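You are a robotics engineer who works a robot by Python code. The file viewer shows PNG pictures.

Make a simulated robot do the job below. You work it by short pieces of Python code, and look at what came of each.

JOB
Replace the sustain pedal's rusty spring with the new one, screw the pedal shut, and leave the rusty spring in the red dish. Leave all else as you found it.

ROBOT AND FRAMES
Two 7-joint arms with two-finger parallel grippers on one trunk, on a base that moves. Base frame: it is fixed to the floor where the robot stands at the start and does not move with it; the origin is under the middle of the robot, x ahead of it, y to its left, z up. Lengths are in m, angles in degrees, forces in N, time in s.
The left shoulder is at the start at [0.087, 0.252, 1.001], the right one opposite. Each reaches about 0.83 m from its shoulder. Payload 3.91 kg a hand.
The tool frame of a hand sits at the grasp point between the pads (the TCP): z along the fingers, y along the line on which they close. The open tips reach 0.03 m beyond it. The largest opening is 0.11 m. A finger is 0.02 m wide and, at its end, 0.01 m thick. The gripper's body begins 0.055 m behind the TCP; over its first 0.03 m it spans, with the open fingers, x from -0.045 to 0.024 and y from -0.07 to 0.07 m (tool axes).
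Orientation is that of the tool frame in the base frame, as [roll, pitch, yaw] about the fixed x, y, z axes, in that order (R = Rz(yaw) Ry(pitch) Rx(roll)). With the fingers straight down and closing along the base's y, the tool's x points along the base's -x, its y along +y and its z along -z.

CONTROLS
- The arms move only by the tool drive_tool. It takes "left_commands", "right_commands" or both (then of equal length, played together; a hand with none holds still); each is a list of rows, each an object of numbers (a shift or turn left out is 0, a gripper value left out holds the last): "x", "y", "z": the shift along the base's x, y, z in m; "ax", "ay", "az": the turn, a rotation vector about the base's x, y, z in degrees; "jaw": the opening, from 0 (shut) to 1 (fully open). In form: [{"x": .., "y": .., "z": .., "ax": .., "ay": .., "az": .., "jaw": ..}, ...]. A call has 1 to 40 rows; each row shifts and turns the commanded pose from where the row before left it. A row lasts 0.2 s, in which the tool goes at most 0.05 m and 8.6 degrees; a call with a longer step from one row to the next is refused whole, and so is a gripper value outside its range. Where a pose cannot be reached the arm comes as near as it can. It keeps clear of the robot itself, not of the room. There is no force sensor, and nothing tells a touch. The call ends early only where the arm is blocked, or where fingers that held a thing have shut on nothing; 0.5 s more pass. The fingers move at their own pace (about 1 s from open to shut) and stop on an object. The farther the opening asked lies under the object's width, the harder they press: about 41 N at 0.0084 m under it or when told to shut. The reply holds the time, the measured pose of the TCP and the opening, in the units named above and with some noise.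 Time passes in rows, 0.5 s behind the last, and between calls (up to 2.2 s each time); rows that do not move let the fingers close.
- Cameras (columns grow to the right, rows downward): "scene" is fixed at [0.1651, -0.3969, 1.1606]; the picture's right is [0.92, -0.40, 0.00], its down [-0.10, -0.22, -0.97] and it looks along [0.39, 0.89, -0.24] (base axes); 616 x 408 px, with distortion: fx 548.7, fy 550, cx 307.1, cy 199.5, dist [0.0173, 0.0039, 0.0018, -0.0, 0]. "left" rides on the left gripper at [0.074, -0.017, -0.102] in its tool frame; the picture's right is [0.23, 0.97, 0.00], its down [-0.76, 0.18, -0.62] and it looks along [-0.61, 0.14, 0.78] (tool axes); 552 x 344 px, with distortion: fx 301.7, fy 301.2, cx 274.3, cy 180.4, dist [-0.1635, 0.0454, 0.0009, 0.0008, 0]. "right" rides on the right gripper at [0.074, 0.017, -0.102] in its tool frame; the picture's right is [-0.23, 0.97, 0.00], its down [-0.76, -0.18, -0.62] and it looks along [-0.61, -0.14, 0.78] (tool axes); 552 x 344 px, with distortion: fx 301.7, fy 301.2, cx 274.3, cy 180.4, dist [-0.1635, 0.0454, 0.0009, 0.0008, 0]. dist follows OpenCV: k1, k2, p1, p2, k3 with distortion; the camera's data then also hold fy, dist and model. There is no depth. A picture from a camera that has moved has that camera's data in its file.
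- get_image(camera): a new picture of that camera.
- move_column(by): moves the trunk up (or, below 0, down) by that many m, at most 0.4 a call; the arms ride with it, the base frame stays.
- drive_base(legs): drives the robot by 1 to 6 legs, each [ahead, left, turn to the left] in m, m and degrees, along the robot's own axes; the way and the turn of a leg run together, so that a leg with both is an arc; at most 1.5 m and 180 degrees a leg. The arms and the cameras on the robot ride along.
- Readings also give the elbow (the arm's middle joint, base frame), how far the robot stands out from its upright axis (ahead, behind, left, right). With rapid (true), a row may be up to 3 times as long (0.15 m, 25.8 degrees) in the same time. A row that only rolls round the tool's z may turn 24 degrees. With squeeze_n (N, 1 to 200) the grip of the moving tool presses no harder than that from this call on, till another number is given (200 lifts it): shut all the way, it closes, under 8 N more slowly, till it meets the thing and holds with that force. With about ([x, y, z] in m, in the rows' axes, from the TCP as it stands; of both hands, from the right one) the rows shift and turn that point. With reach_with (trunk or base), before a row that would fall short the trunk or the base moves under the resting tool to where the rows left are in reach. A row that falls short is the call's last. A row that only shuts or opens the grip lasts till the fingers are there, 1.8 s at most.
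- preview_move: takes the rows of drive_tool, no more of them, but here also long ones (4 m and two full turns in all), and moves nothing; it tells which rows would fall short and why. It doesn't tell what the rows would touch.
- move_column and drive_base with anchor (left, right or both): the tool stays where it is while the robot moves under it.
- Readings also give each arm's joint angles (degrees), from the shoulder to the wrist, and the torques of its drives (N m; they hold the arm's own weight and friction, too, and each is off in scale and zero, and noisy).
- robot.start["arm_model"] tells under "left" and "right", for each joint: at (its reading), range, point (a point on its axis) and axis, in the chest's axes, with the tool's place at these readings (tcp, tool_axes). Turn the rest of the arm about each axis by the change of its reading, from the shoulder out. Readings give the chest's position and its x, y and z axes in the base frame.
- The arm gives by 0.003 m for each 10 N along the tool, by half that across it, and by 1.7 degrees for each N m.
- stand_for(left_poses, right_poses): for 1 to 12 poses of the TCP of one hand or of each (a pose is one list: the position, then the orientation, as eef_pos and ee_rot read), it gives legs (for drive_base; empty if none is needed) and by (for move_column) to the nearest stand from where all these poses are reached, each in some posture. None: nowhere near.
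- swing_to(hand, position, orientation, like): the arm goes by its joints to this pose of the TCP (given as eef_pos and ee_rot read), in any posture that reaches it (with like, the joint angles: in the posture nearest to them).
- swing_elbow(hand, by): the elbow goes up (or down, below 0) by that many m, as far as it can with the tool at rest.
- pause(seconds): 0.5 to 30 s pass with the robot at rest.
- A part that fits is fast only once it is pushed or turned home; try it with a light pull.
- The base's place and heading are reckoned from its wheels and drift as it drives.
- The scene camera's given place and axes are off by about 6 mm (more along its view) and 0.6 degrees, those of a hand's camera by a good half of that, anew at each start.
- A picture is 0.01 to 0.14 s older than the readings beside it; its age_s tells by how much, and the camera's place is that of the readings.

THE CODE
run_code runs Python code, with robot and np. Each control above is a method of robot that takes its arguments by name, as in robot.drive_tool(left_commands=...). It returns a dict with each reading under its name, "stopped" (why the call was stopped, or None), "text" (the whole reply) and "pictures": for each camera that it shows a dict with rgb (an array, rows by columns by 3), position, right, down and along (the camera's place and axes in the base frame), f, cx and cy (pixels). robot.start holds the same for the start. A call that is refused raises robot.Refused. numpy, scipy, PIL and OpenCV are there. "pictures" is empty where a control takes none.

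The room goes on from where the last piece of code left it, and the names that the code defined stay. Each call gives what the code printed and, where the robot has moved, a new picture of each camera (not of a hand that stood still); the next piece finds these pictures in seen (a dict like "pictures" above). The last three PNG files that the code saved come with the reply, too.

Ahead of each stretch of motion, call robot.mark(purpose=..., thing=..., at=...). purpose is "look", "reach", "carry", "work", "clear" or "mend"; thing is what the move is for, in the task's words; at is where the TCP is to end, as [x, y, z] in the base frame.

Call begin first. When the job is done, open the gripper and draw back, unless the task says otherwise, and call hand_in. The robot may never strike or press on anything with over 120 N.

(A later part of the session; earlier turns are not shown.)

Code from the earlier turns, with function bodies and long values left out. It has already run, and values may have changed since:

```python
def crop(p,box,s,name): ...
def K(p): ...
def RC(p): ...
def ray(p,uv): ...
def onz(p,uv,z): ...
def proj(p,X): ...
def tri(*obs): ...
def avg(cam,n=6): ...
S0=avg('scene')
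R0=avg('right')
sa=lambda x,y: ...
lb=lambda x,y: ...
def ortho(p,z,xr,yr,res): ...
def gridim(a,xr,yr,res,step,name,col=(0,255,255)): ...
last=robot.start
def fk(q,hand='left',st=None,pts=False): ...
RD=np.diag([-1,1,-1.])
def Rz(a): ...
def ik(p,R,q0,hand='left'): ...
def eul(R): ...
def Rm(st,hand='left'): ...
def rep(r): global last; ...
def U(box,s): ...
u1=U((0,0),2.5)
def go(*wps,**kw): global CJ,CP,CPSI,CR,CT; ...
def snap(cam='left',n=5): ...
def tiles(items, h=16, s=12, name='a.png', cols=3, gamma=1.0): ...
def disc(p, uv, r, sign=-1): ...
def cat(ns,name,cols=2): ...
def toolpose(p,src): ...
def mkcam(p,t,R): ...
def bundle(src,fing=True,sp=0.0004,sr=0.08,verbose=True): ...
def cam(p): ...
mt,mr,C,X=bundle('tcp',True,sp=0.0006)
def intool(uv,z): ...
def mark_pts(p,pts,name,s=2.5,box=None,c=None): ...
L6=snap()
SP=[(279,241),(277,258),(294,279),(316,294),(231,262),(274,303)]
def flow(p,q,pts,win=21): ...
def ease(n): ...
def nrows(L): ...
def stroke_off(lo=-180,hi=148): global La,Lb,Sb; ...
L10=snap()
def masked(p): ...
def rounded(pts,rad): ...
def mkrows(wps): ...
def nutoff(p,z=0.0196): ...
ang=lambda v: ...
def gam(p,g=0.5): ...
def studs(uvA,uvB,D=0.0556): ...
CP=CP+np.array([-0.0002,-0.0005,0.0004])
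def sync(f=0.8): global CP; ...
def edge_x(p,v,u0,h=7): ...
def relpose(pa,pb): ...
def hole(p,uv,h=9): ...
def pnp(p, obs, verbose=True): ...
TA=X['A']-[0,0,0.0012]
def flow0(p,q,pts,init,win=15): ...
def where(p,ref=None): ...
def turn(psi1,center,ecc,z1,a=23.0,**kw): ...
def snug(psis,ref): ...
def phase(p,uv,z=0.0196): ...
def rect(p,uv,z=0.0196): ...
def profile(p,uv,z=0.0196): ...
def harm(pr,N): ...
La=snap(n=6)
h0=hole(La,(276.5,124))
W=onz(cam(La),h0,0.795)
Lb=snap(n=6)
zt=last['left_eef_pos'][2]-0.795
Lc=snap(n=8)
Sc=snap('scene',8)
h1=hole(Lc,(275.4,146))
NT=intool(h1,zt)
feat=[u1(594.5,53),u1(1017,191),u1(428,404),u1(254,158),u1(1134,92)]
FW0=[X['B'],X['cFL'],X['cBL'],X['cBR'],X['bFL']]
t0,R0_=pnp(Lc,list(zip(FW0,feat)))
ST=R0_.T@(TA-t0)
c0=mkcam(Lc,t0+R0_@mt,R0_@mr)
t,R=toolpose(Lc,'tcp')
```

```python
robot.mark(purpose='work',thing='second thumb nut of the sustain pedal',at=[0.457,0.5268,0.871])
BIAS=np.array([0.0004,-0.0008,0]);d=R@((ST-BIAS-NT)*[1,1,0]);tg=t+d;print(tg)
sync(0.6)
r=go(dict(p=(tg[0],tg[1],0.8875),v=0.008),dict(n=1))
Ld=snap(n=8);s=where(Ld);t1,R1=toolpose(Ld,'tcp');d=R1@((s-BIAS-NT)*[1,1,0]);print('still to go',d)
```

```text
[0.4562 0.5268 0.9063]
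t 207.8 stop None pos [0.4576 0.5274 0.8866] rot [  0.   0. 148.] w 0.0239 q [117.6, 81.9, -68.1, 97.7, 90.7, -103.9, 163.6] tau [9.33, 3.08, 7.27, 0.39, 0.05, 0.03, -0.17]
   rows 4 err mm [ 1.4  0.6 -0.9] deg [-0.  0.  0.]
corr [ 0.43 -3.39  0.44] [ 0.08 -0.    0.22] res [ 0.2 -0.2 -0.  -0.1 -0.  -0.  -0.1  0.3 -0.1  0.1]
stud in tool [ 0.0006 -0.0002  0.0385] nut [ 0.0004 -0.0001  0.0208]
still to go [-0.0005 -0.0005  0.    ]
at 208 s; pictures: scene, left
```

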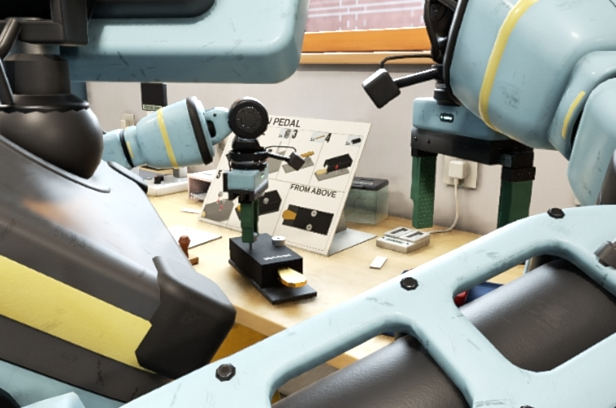

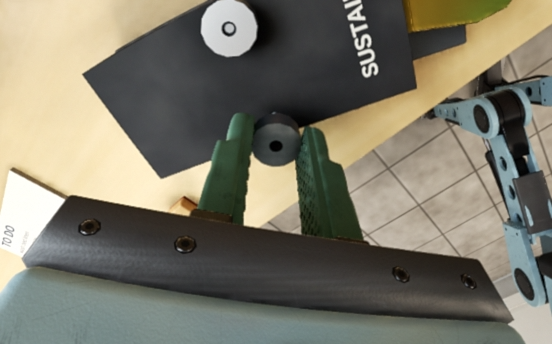

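```python
r=go(dict(d=(-0.0001,-0.0003,-0.0015)),dict(z=0.881,n=3))
Le=snap(n=6);s=where(Le);print(hole(Le,h1))
if s[2]<0.0338:
    r=go(dict(z=0.8728,n=4));Lf=snap(n=6);s=where(Lf);print(hole(Lf,h1))
tiles([(p,(275,145)) for p in [Ld,Le,Lf]],h=38,s=6,name='c.png',gamma=.7)
```

```text
t 208.9 stop None pos [0.4569 0.5251 0.8801] rot [  0.   0. 148.] w 0.0239 q [116.9, 82.3, -68.4, 98.2, 90.6, -102.9, 163.7] tau [9.0, 3.21, 7.41, 0.9, -0.03, -0.05, 0.0]
   rows 4 err mm [ 0.8 -1.4 -0.9] deg [-0.  0.  0.]
corr [ 0.14 -1.51  0.7 ] [ 0.1  -0.01  0.21] res [ 0.2 -0.2  0.  -0.   0.1 -0.  -0.2  0.3 -0.2  0.1]
stud in tool [ 0.0012 -0.0011  0.0323] nut [ 0.0004 -0.0001  0.0208]
[275.4653 145.6775]
t 209.9 stop None pos [0.4566 0.5261 0.874 ] rot [ -0.1   0.1 148. ] w 0.0239 q [116.1, 82.5, -68.7, 98.3, 90.4, -101.8, 163.6] tau [6.85, 2.04, 5.67, 0.4, -0.05, -0.02, -0.12]
   rows 4 err mm [ 0.5 -0.4  1.2] deg [ 0.03 -0.14  0.  ]
corr [ 0.75 -2.54  0.79] [0.13 0.01 0.17] res [ 0.2 -0.4 -0.  -0.1  0.1 -0.  -0.2  0.4 -0.2  0.2]
stud in tool [ 0.0009 -0.0009  0.0262] nut [ 0.0004 -0.0001  0.0208]
[275.5313 145.1704]
at 210 s; pictures: scene, left, c.png
```

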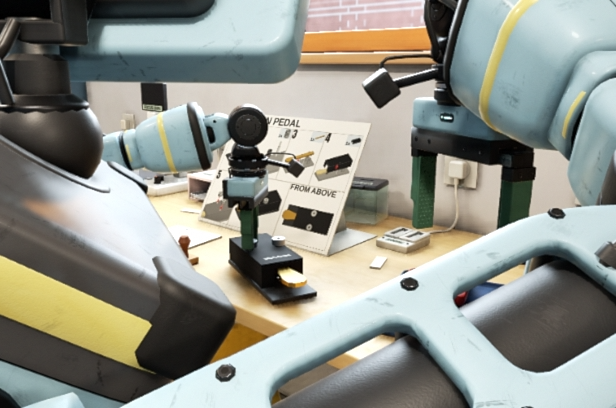

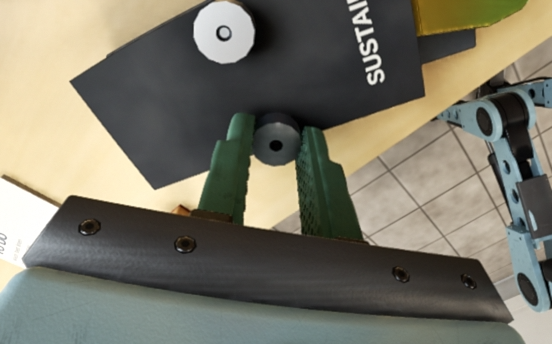

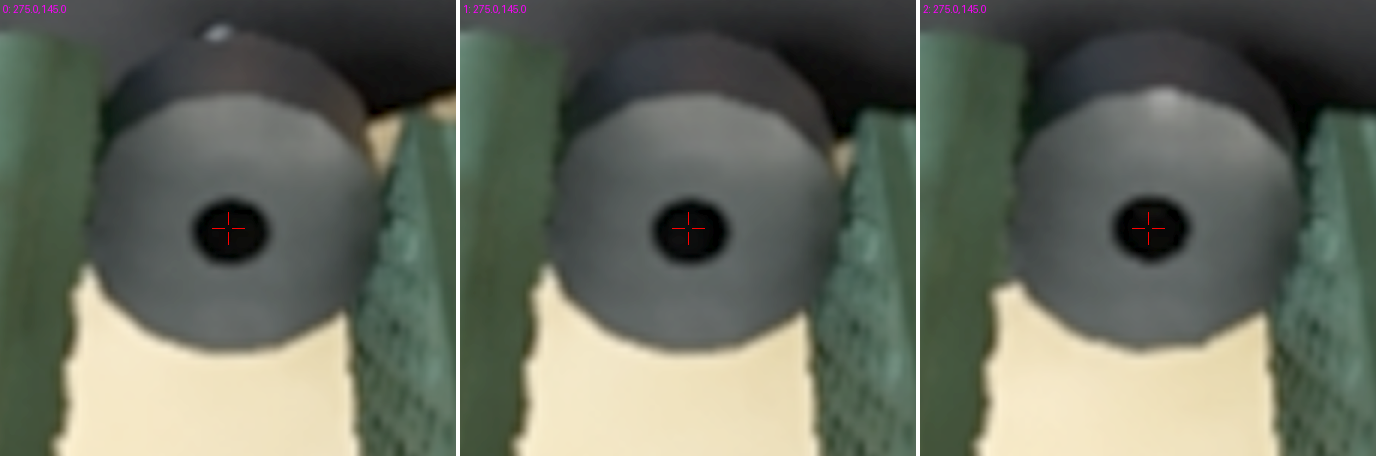

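```python
r=go(dict(psi=-182,a=23.5,z=0.8725,d=(0.0005,-0.0001,0)));z1=r['left_eef_pos'][2]
Lg=snap();ims=[Lg]
def recentre(psi,lift):
    # open, wind the wrist up, and look where the stud is
    go(dict(w=0.034),dict(psi=psi,a=23.5,z=0.8695+lift+0.0005));p=snap();s=where(p)-BIAS*0.6
    t,R=toolpose(p,'tcp');d=R@np.array([s[0],s[1],s[2]-(0.0196+0.0020+lift)]);print('centre by',d);return p,np.clip(0.7*d,-0.003,0.003)
if 0.0004<0.874-z1<0.002:
    for lift in [0.0022,0.0013]:
        p,d=recentre(148,lift);ims.append(p)
        r=go(dict(d=d),dict(w=0),dict(psi=-182,a=23.5,d=(0,0,-0.0009)));ims.append(snap());S=snap('scene');f_=flow(Sc,S,SP[3:],11);print(f_)
        if r['stopped'] or np.abs(f_).max()>1.5: break
tiles([(p,(275,145)) for p in ims],h=38,s=6,name='c.png',gamma=.7)
```

```text
t 213.5 stop None pos [0.4587 0.5254 0.8726] rot [  0.    0.1 177.9] w 0.0225 q [116.9, 82.4, -69.6, 98.1, 90.5, -101.6, -166.5] tau [7.84, 3.71, 6.73, 0.36, -0.02, -0.74, -0.15]
   rows 16 err mm [ 2.1 -1.   0.1] deg [-0.  -0.1 -0.1]
t 217.5 stop None pos [0.4566 0.5256 0.8734] rot [  0.    0.  148.5] w 0.0344 q [117.8, 82.6, -70.8, 98.5, 90.6, -101.4, 164.2] tau [9.06, 2.02, 7.3, 0.33, -0.06, -0.06, -0.12]
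   rows 17 err mm [ 0.  -0.8  1.2] deg [ 0.  -0.   0.5]
corr [ 0.52 -2.43 -0.38] [ 0.19 -0.02  0.08] res [ 0.4 -0.3 -0.1 -0.1  0.1 -0.  -0.4  0.5 -0.2  0.2]
stud in tool [ 0.001  -0.0014  0.0245] nut [ 0.0004 -0.0001  0.0208]
centre by [ 0.0011  0.0004 -0.0007]
t 221.8 stop None pos [0.4582 0.5267 0.8703] rot [  0.1   0.  178. ] w 0.0239 q [115.7, 82.4, -68.6, 98.3, 90.5, -101.6, -166.3] tau [9.06, 3.78, 7.53, -0.2, -0.52, 0.15, -0.13]
   rows 18 err mm [ 0.9  0.  -0.5] deg [-0.1  0.  -0. ]
[[-0.1, -0.01], [-0.15, -0.02], [-0.16, 0.04]]
t 225.8 stop None pos [0.4588 0.5273 0.8708] rot [  0.2  -0.3 148.3] w 0.0336 q [115.8, 82.4, -69.5, 98.1, 90.3, -101.2, 163.7] tau [8.96, 3.68, 7.85, 1.17, 0.01, 0.01, -0.05]
   rows 17 err mm [ 1.5  0.6 -0.5] deg [-0.01  0.36  0.3 ]
corr [-0.89 -2.98  0.06] [ 0.21 -0.03 -0.04] res [ 0.5 -0.5 -0.2  0.   0.1 -0.1 -0.4  0.6 -0.2  0.1]
stud in tool [ 0.001  -0.      0.0223] nut [ 0.0004 -0.0001  0.0208]
centre by [ 0.0004 -0.0008  0.0006]
t 230.4 stop None pos [0.4582 0.5253 0.8688] rot [  0.   -0.1 177.8] w 0.0239 q [117.4, 82.5, -70.9, 98.2, 90.5, -101.1, -166.5] tau [9.69, 2.18, 8.39, -0.82, -0.54, 0.4, -0.09]
   rows 18 err mm [ 0.6 -0.8 -2. ] deg [ 0.   0.1 -0.2]
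[[-0.1, -0.0], [-0.16, -0.0], [-0.21, 0.02]]
at 230 s; pictures: scene, left, c.png
```

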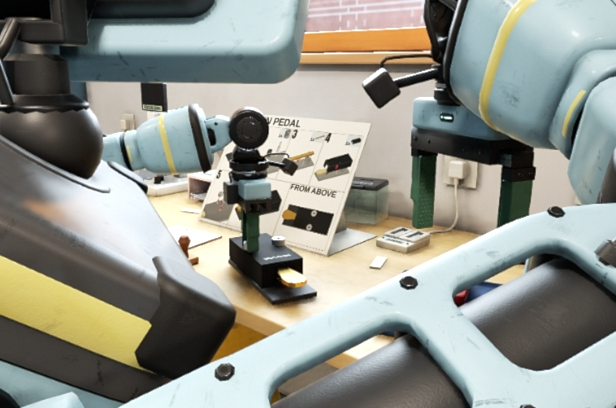

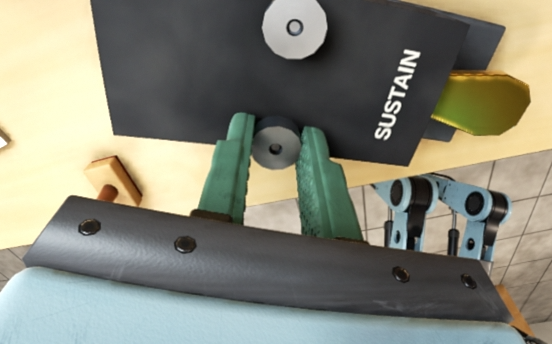

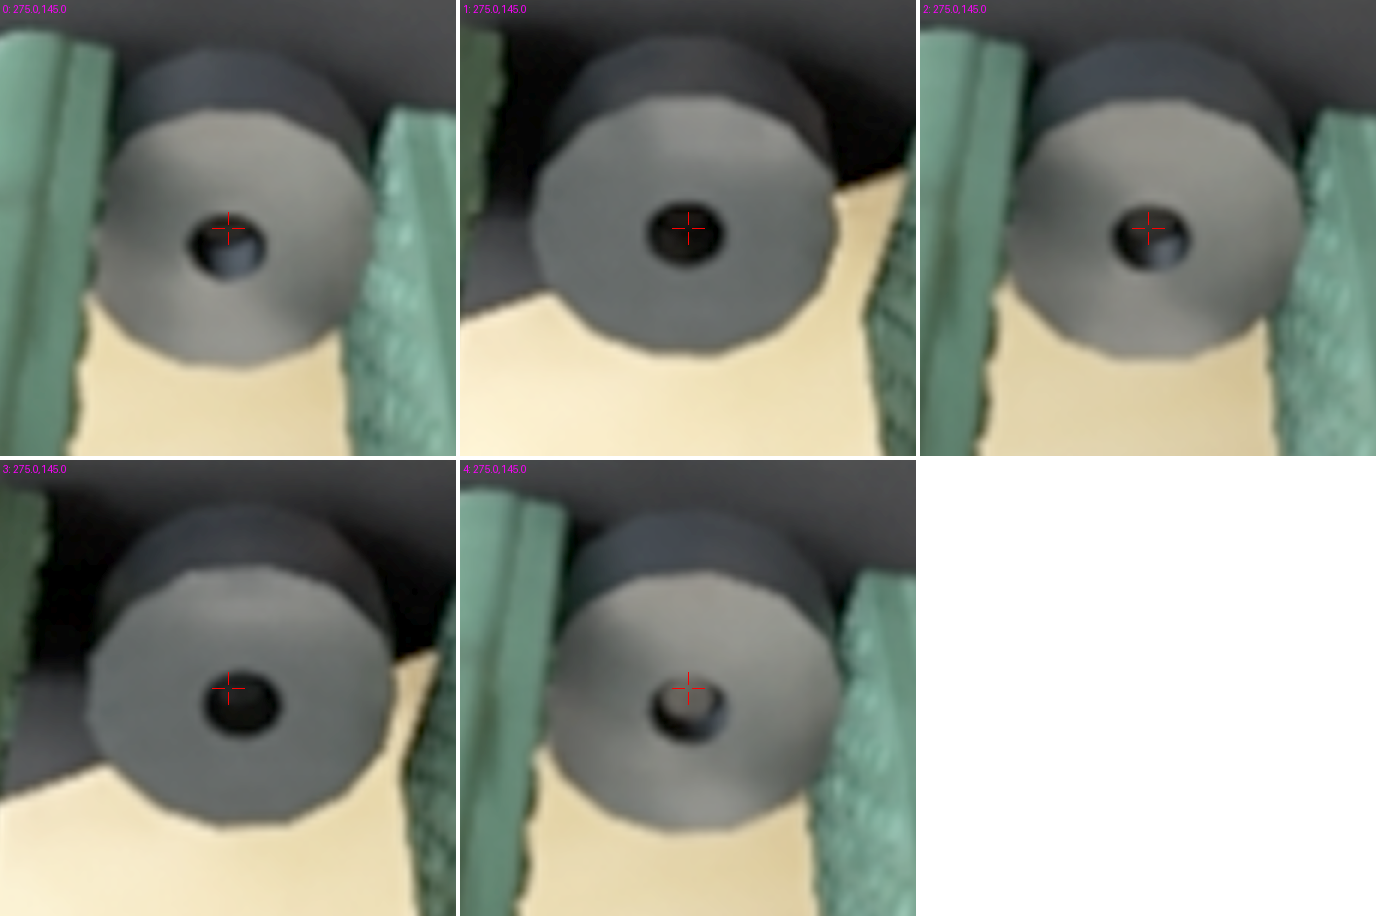

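```python
def ph14(p):
    uv=np.array([275.2,148.3]);pr=profile(p,uv);am,ph=harm(pr,14);psi=eul(Rm(p['st'])@RD.T)[2];return round(ph,1),round((psi-ph)%(360/14),1),round(am,2)
go(dict(w=0.034),dict(psi=40,a=23.5,z=0.870),dict(w=0),squeeze_n=30);p0=snap();print(ph14(p0))
go(dict(psi=-92,a=23.5,d=(0,0,-0.0003)));p=snap();prev=ph14(p);print(prev);ims=[p0,p];still=0
for ps in [-105,-118,-131,-144,-157,-170]:
    r=go(dict(psi=ps,a=7));p=snap();ims.append(p);cur=ph14(p);S=snap('scene',4);f_=flow(Sc,S,SP[3:],11);dw=(cur[1]-prev[1]+12.857)%25.714-12.857;print(cur,round(dw,1),f_);prev=cur
    still=still+1 if abs(dw)<2.5 else 0
    if still>=2 or r['stopped'] or np.abs(f_).max()>1.2: break
tiles([(p,(275,148)) for p in ims],h=32,s=6,name='c.png',gamma=.8,cols=4)
```

```text
t 234.2 stop None pos [0.4575 0.5262 0.8683] rot [ 0.1  0.  39.9] w 0.0239 q [111.3, 82.3, -64.9, 98.5, 89.6, -101.1, 55.7] tau [9.19, 4.13, 7.8, 0.78, 0.04, -0.05, -0.11]
   rows 13 err mm [-0.1  0.1 -1.7] deg [ 0.08  0.06 -0.1 ]
(11.9, np.float64(2.3), 0.11)
t 236.2 stop None pos [0.4586 0.5259 0.868 ] rot [ -0.1  -0.1 -91.8] w 0.0239 q [111.2, 82.3, -64.9, 98.2, 89.8, -101.1, -76.3] tau [9.36, 4.13, 7.74, 0.71, -0.01, -0.1, -0.1]
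   rows 7 err mm [ 1.  -0.2 -1.7] deg [-0.1  0.1  0.2]
(1.7, np.float64(9.4), 0.05)
t 237.2 stop None pos [0.4588 0.5259 0.868 ] rot [   0.    -0.1 -105.2] w 0.0226 q [110.6, 82.2, -64.3, 98.1, 89.7, -101.2, -89.7] tau [9.24, 4.31, 7.32, 0.74, 0.05, -0.09, 0.04]
   rows 2 err mm [ 1.2 -0.2 -1.7] deg [-0.1   0.03 -0.2 ]
(15.7, np.float64(7.7), 0.04) -1.7 [[-0.04, -0.0], [-0.14, 0.01], [-0.34, 0.12]]
t 238.0 stop None pos [0.4589 0.5256 0.868 ] rot [   0.    -0.2 -117.1] w 0.0226 q [110.0, 82.2, -63.6, 98.2, 89.6, -101.3, -101.8] tau [8.72, 4.04, 7.5, 1.5, 0.05, -0.1, -0.49]
   rows 2 err mm [ 1.3 -0.5 -1.7] deg [-0.18  0.09  0.9 ]
(9.0, np.float64(2.5), 0.04) -5.2 [[-0.04, -0.0], [-0.14, 0.02], [-0.26, 0.1]]
t 238.7 stop None pos [0.4575 0.5255 0.8685] rot [  -0.    -0.1 -130.6] w 0.0237 q [109.4, 82.1, -62.9, 98.1, 89.5, -101.4, -115.1] tau [9.12, 4.11, 7.45, 0.48, 0.01, -0.11, -0.45]
   rows 2 err mm [-0.1 -0.6 -1.2] deg [-0.08  0.07  0.4 ]
(23.9, np.float64(25.5), 0.05) -2.7 [[-0.05, 0.0], [-0.14, 0.02], [-0.21, 0.14]]
t 239.6 stop None pos [0.4572 0.5258 0.8676] rot [   0.    -0.1 -143.8] w 0.024 q [108.9, 82.1, -62.3, 98.3, 89.4, -101.5, -128.2] tau [9.4, 4.86, 7.32, 1.05, 0.02, -0.04, -0.2]
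   rows 2 err mm [-0.4 -0.3 -2.1] deg [-0.06  0.08  0.2 ]
(12.3, np.float64(23.9), 0.07) -1.6 [[-0.05, -0.0], [-0.13, -0.01], [-0.23, 0.12]]
t 240.4 stop None pos [0.4573 0.5257 0.8676] rot [   0.1   -0.1 -157. ] w 0.0233 q [108.3, 82.0, -61.6, 98.3, 89.3, -101.6, -141.4] tau [9.28, 4.53, 7.66, 0.67, -0.01, -0.01, -0.13]
   rows 2 err mm [-0.3 -0.4 -2.1] deg [-0.13  0.05  0.  ]
(24.5, np.float64(24.2), 0.14) 0.3 [[-0.04, 0.0], [-0.13, 0.01], [-0.24, 0.1]]
at 240 s; pictures: scene, left, c.png
```

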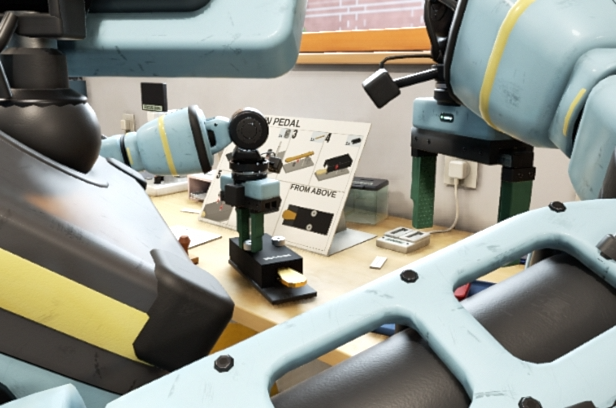

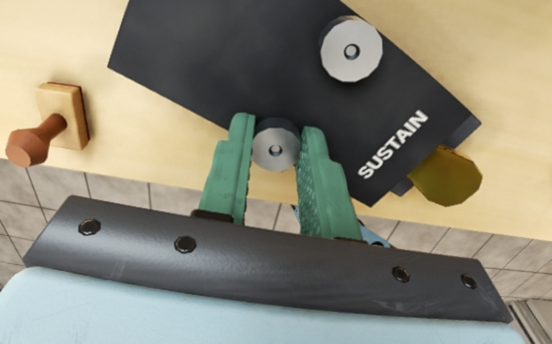

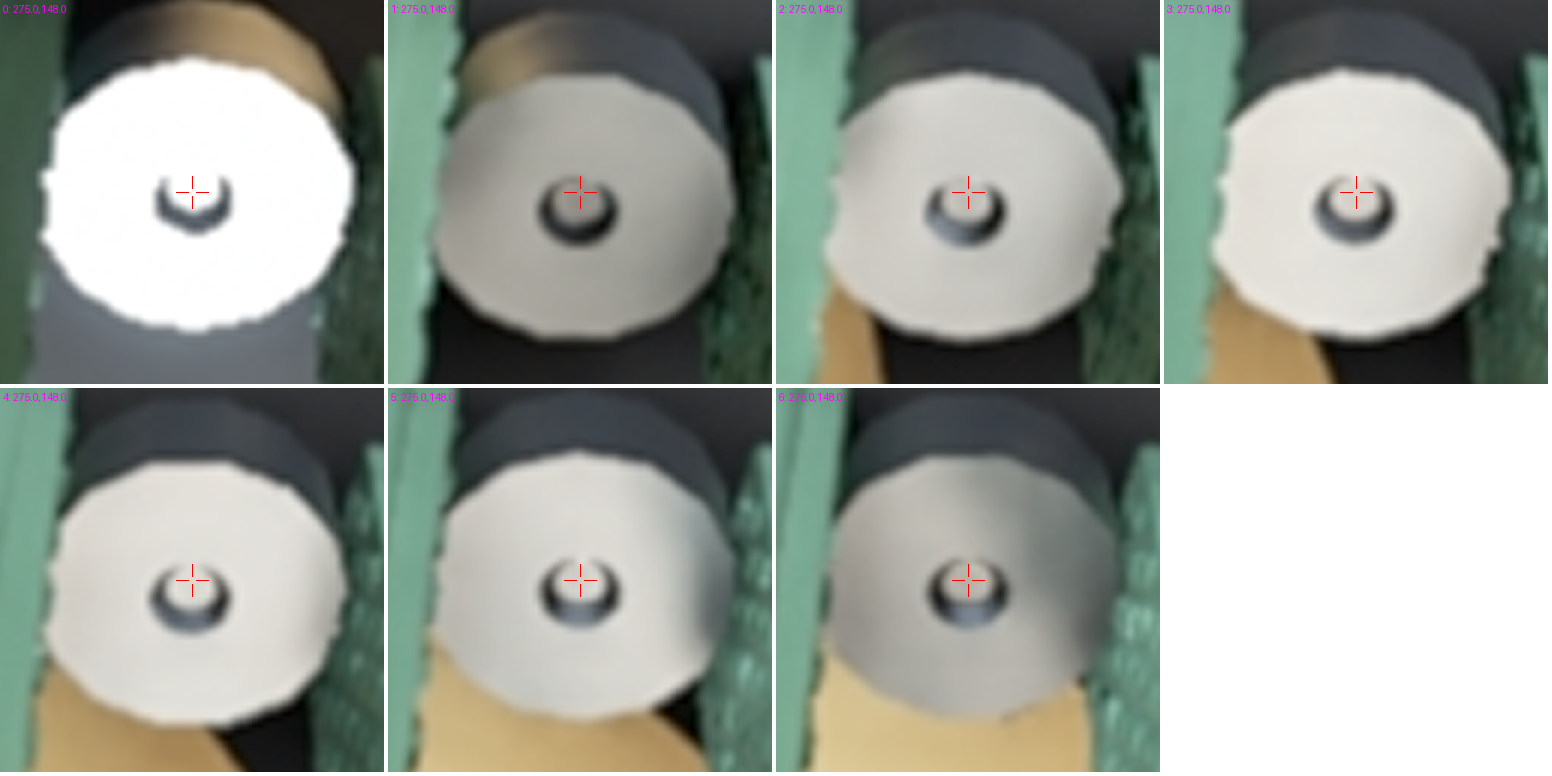

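```python
z0=last['left_eef_pos'][2]
r=go(dict(d=(0,0,0.002),n=2));print('rise under pull',r['left_eef_pos'][2]-z0)
if r['left_eef_pos'][2]-z0<0.001:
    robot.mark(purpose='clear',thing='sustain pedal',at=[0.47,0.47,0.96])
    go(dict(d=(0,0,-0.0015)),dict(w=0.04),dict(z=0.895,v=0.02),dict(p=(0.48,0.48,0.95),psi=-75,w=0.11),squeeze_n=200)
    LE=snap(n=8);SE=snap('scene',10);crop(gam(LE,.8),(0,0,552,344),2.5,'a.png')
    crop(S0,(170,170,440,330),3,'s1.png');crop(SE,(170,170,440,330),3,'s2.png');cat(['s1.png','s2.png'],'b.png',1)
    tiles([(S0,(272,266)),(SE,(272,266))],h=50,s=7,name='c.png',cols=2);print(last['text'])
```

```text
t 240.8 stop None pos [0.4573 0.5258 0.8676] rot [   0.1   -0.1 -157.1] w 0.0229 q [108.3, 82.0, -61.6, 98.3, 89.3, -101.7, -141.4] tau [11.47, 5.45, 9.34, 0.81, -0.01, -0.15, -0.06]
   rows 2 err mm [-0.3 -0.3 -4.1] deg [-0.13  0.05 -0.1 ]
rise under pull 0.0
t 244.5 stop None pos [0.4815 0.4796 0.9495] rot [  0.   -0.1 -75. ] w 0.11 q [121.0, 72.4, -60.9, 95.6, 91.2, -114.8, -51.8] tau [11.37, 1.85, 6.8, 0.89, 0.0, -0.05, -0.09]
   rows 15 err mm [ 1.5 -0.4 -0.5] deg [-0.1  -0.03 -0.  ]
time: 244.5
left_eef_pos: [0.4815, 0.4796, 0.9495]
left_ee_rot: [180.0, 0.1, 105.0]
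left_gripper_width: 0.11
left_joint angles: [121.0, 72.4, -60.9, 95.6, 91.2, -114.8, -51.8]
left_joint torques: [11.37, 1.85, 6.8, 0.89, 0.0, -0.05, -0.09]
left_elbow: [0.2133, 0.5608, 1.0091]
right_eef_pos: [0.4975, -0.0002, 1.0311]
right_ee_rot: [-179.9, 0.0, -180.0]
right_gripper_width: 0.1103
right_joint angles: [138.3, 6.8, -68.5, 79.9, -80.6, 114.5, -102.4]
right_joint torques: [19.2, 1.12, 11.42, -2.34, 0.37, -0.12, 0.19]
right_elbow: [0.4116, -0.2655, 1.0905]
left joints allow a turn about the tool's z of: [120.0, -220.0]
trunk travel left (down, up): [-0.264, 0.25]
robot x, y, heading: [-0.0011, -0.0014, -0.0]
stands out: [0.552, 0.32, 0.629, 0.336]
chest position: [0.0715, -0.0005, 1.0162]
chest axes: [[0.8143, 0.0, -0.5805], [0.0, 1.0, 0.0], [0.5805, 0.0, 0.8143]]
at 244 s; pictures: scene, left, a.png, b.png, c.png
```

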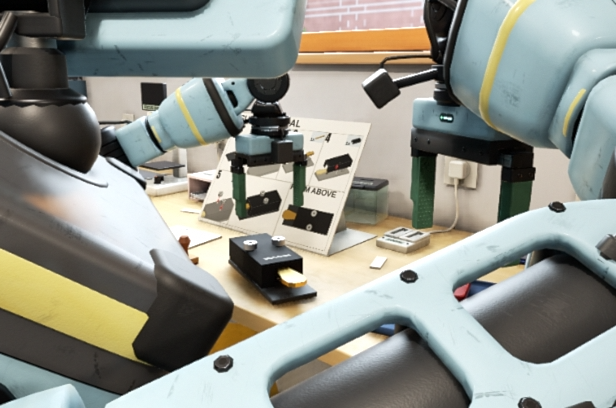

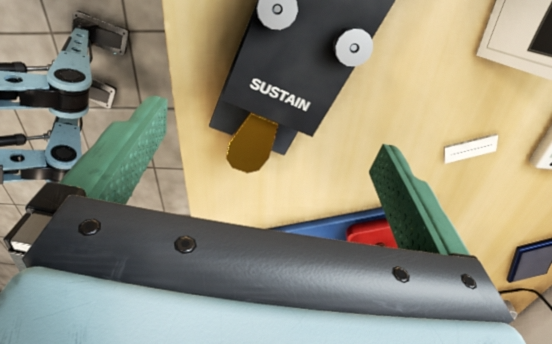

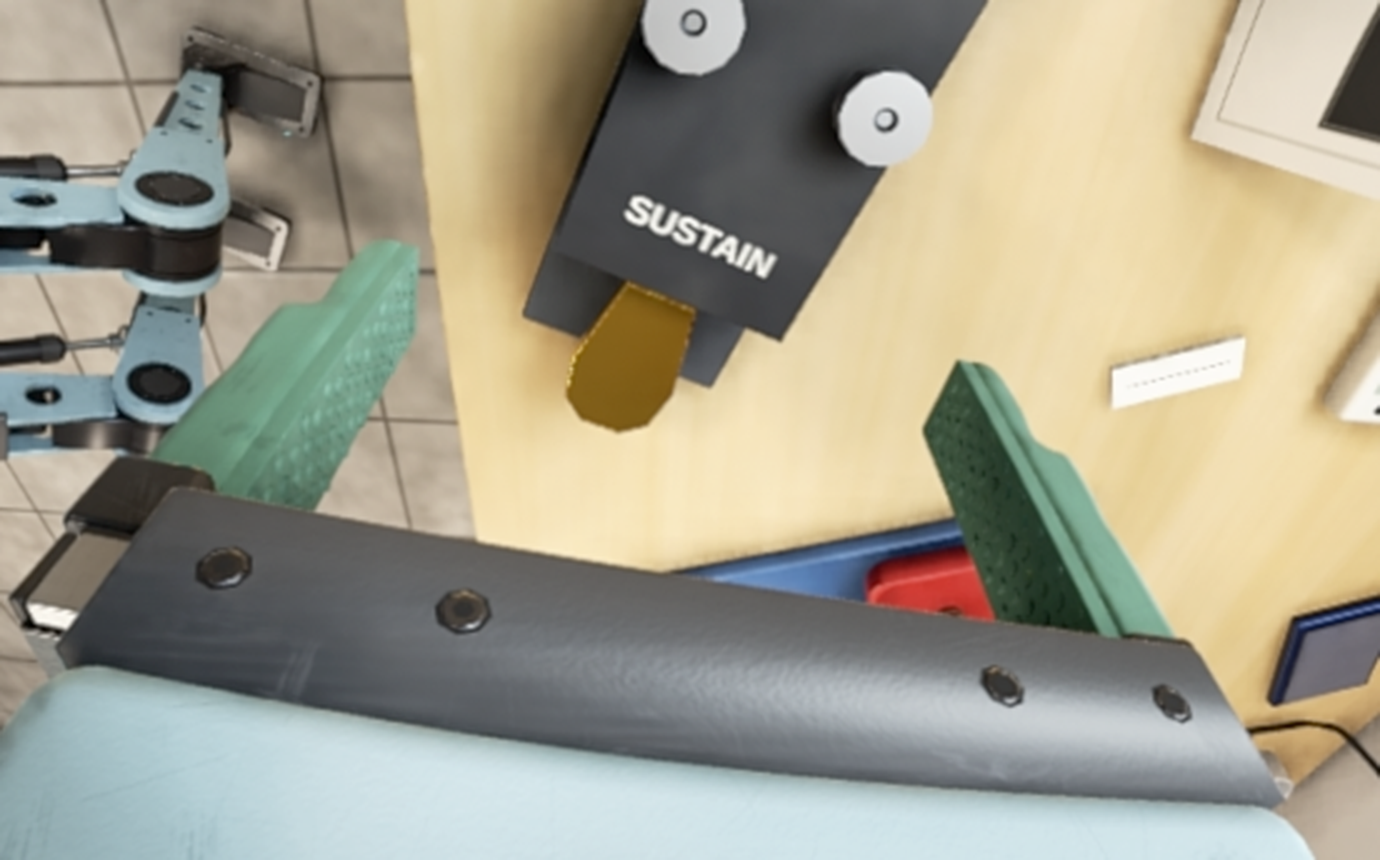

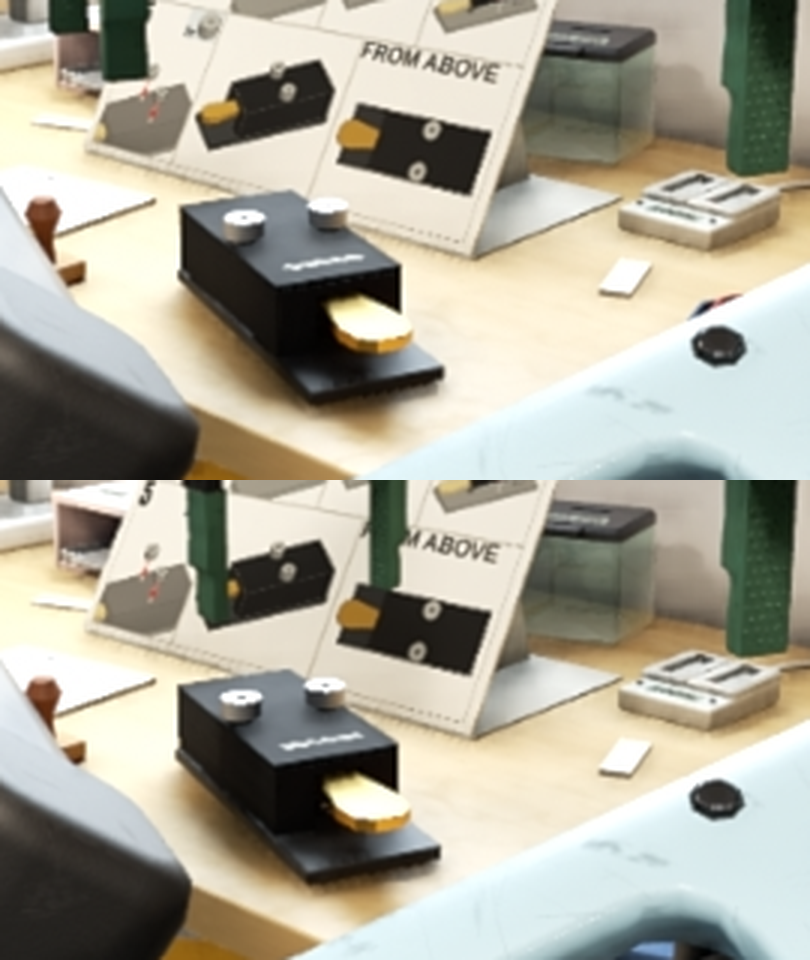

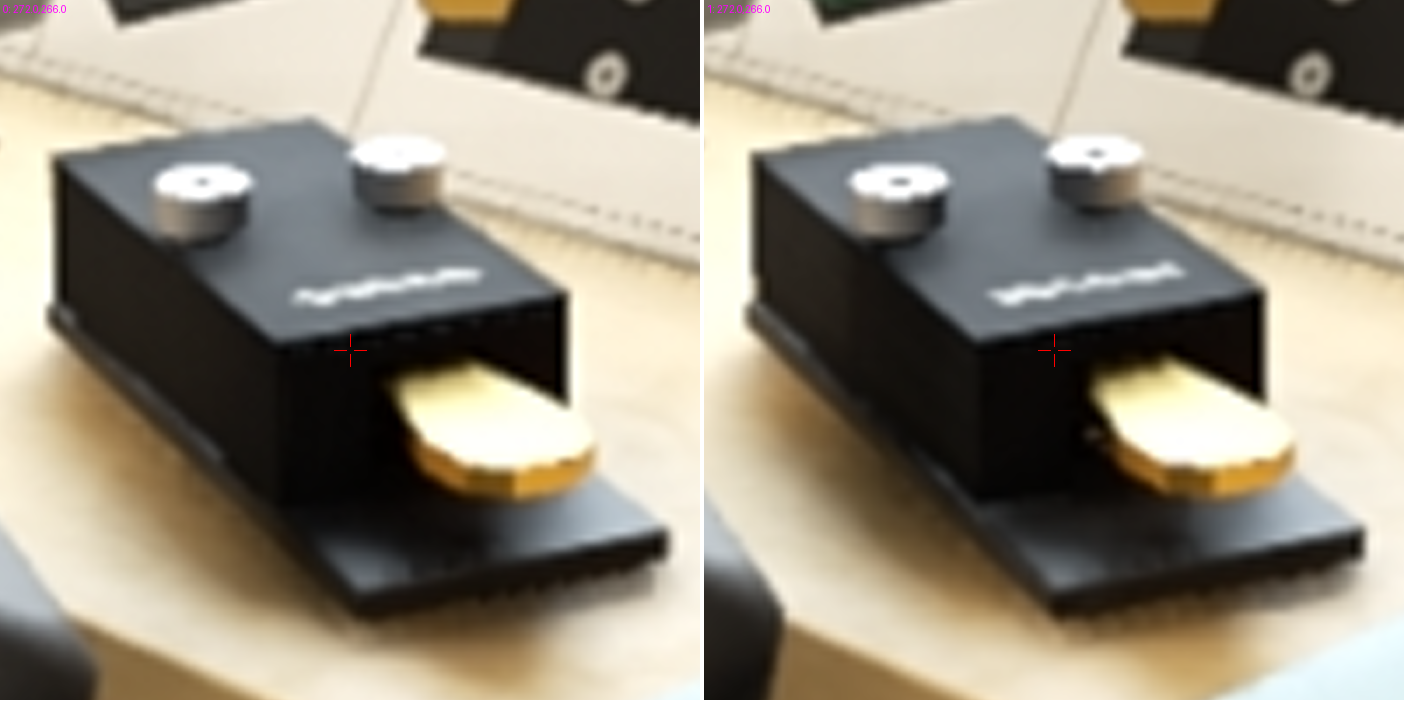

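```python
RE=avg('right');crop(R0,(200,20,552,260),2.2,'s1.png');crop(RE,(200,20,552,260),2.2,'s2.png');cat(['s1.png','s2.png'],'a.png',2)
```

```text
at 244 s; pictures: a.png
```

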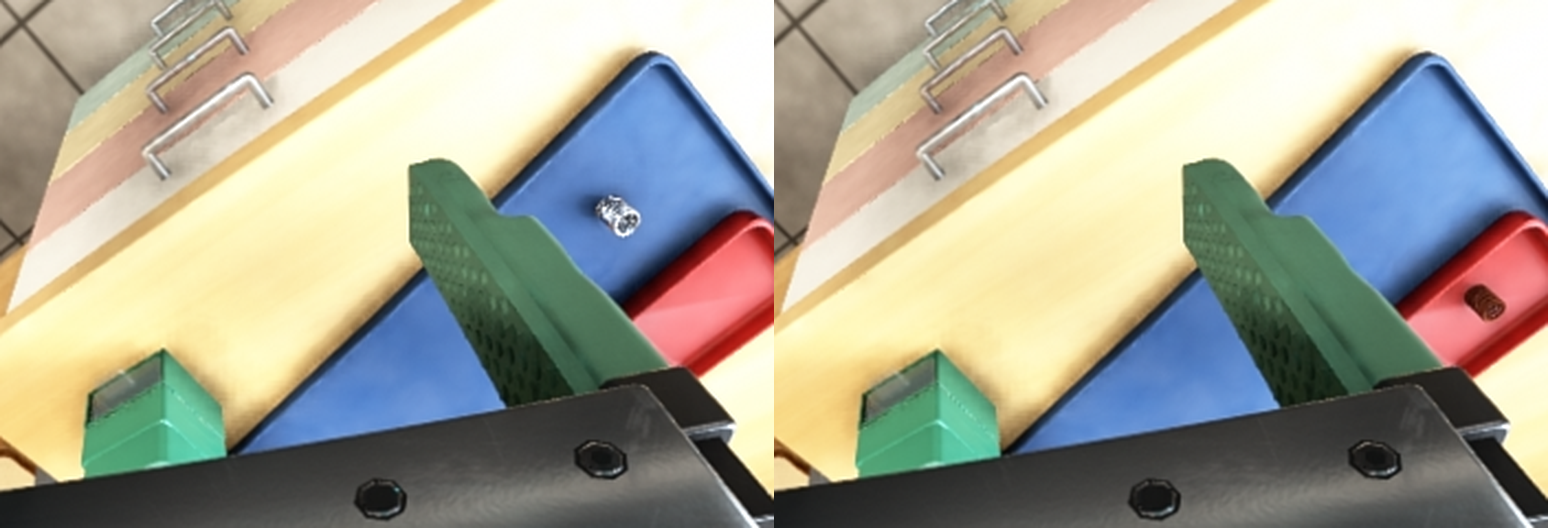

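Request:
hand_in()

```text
Handed in.
```

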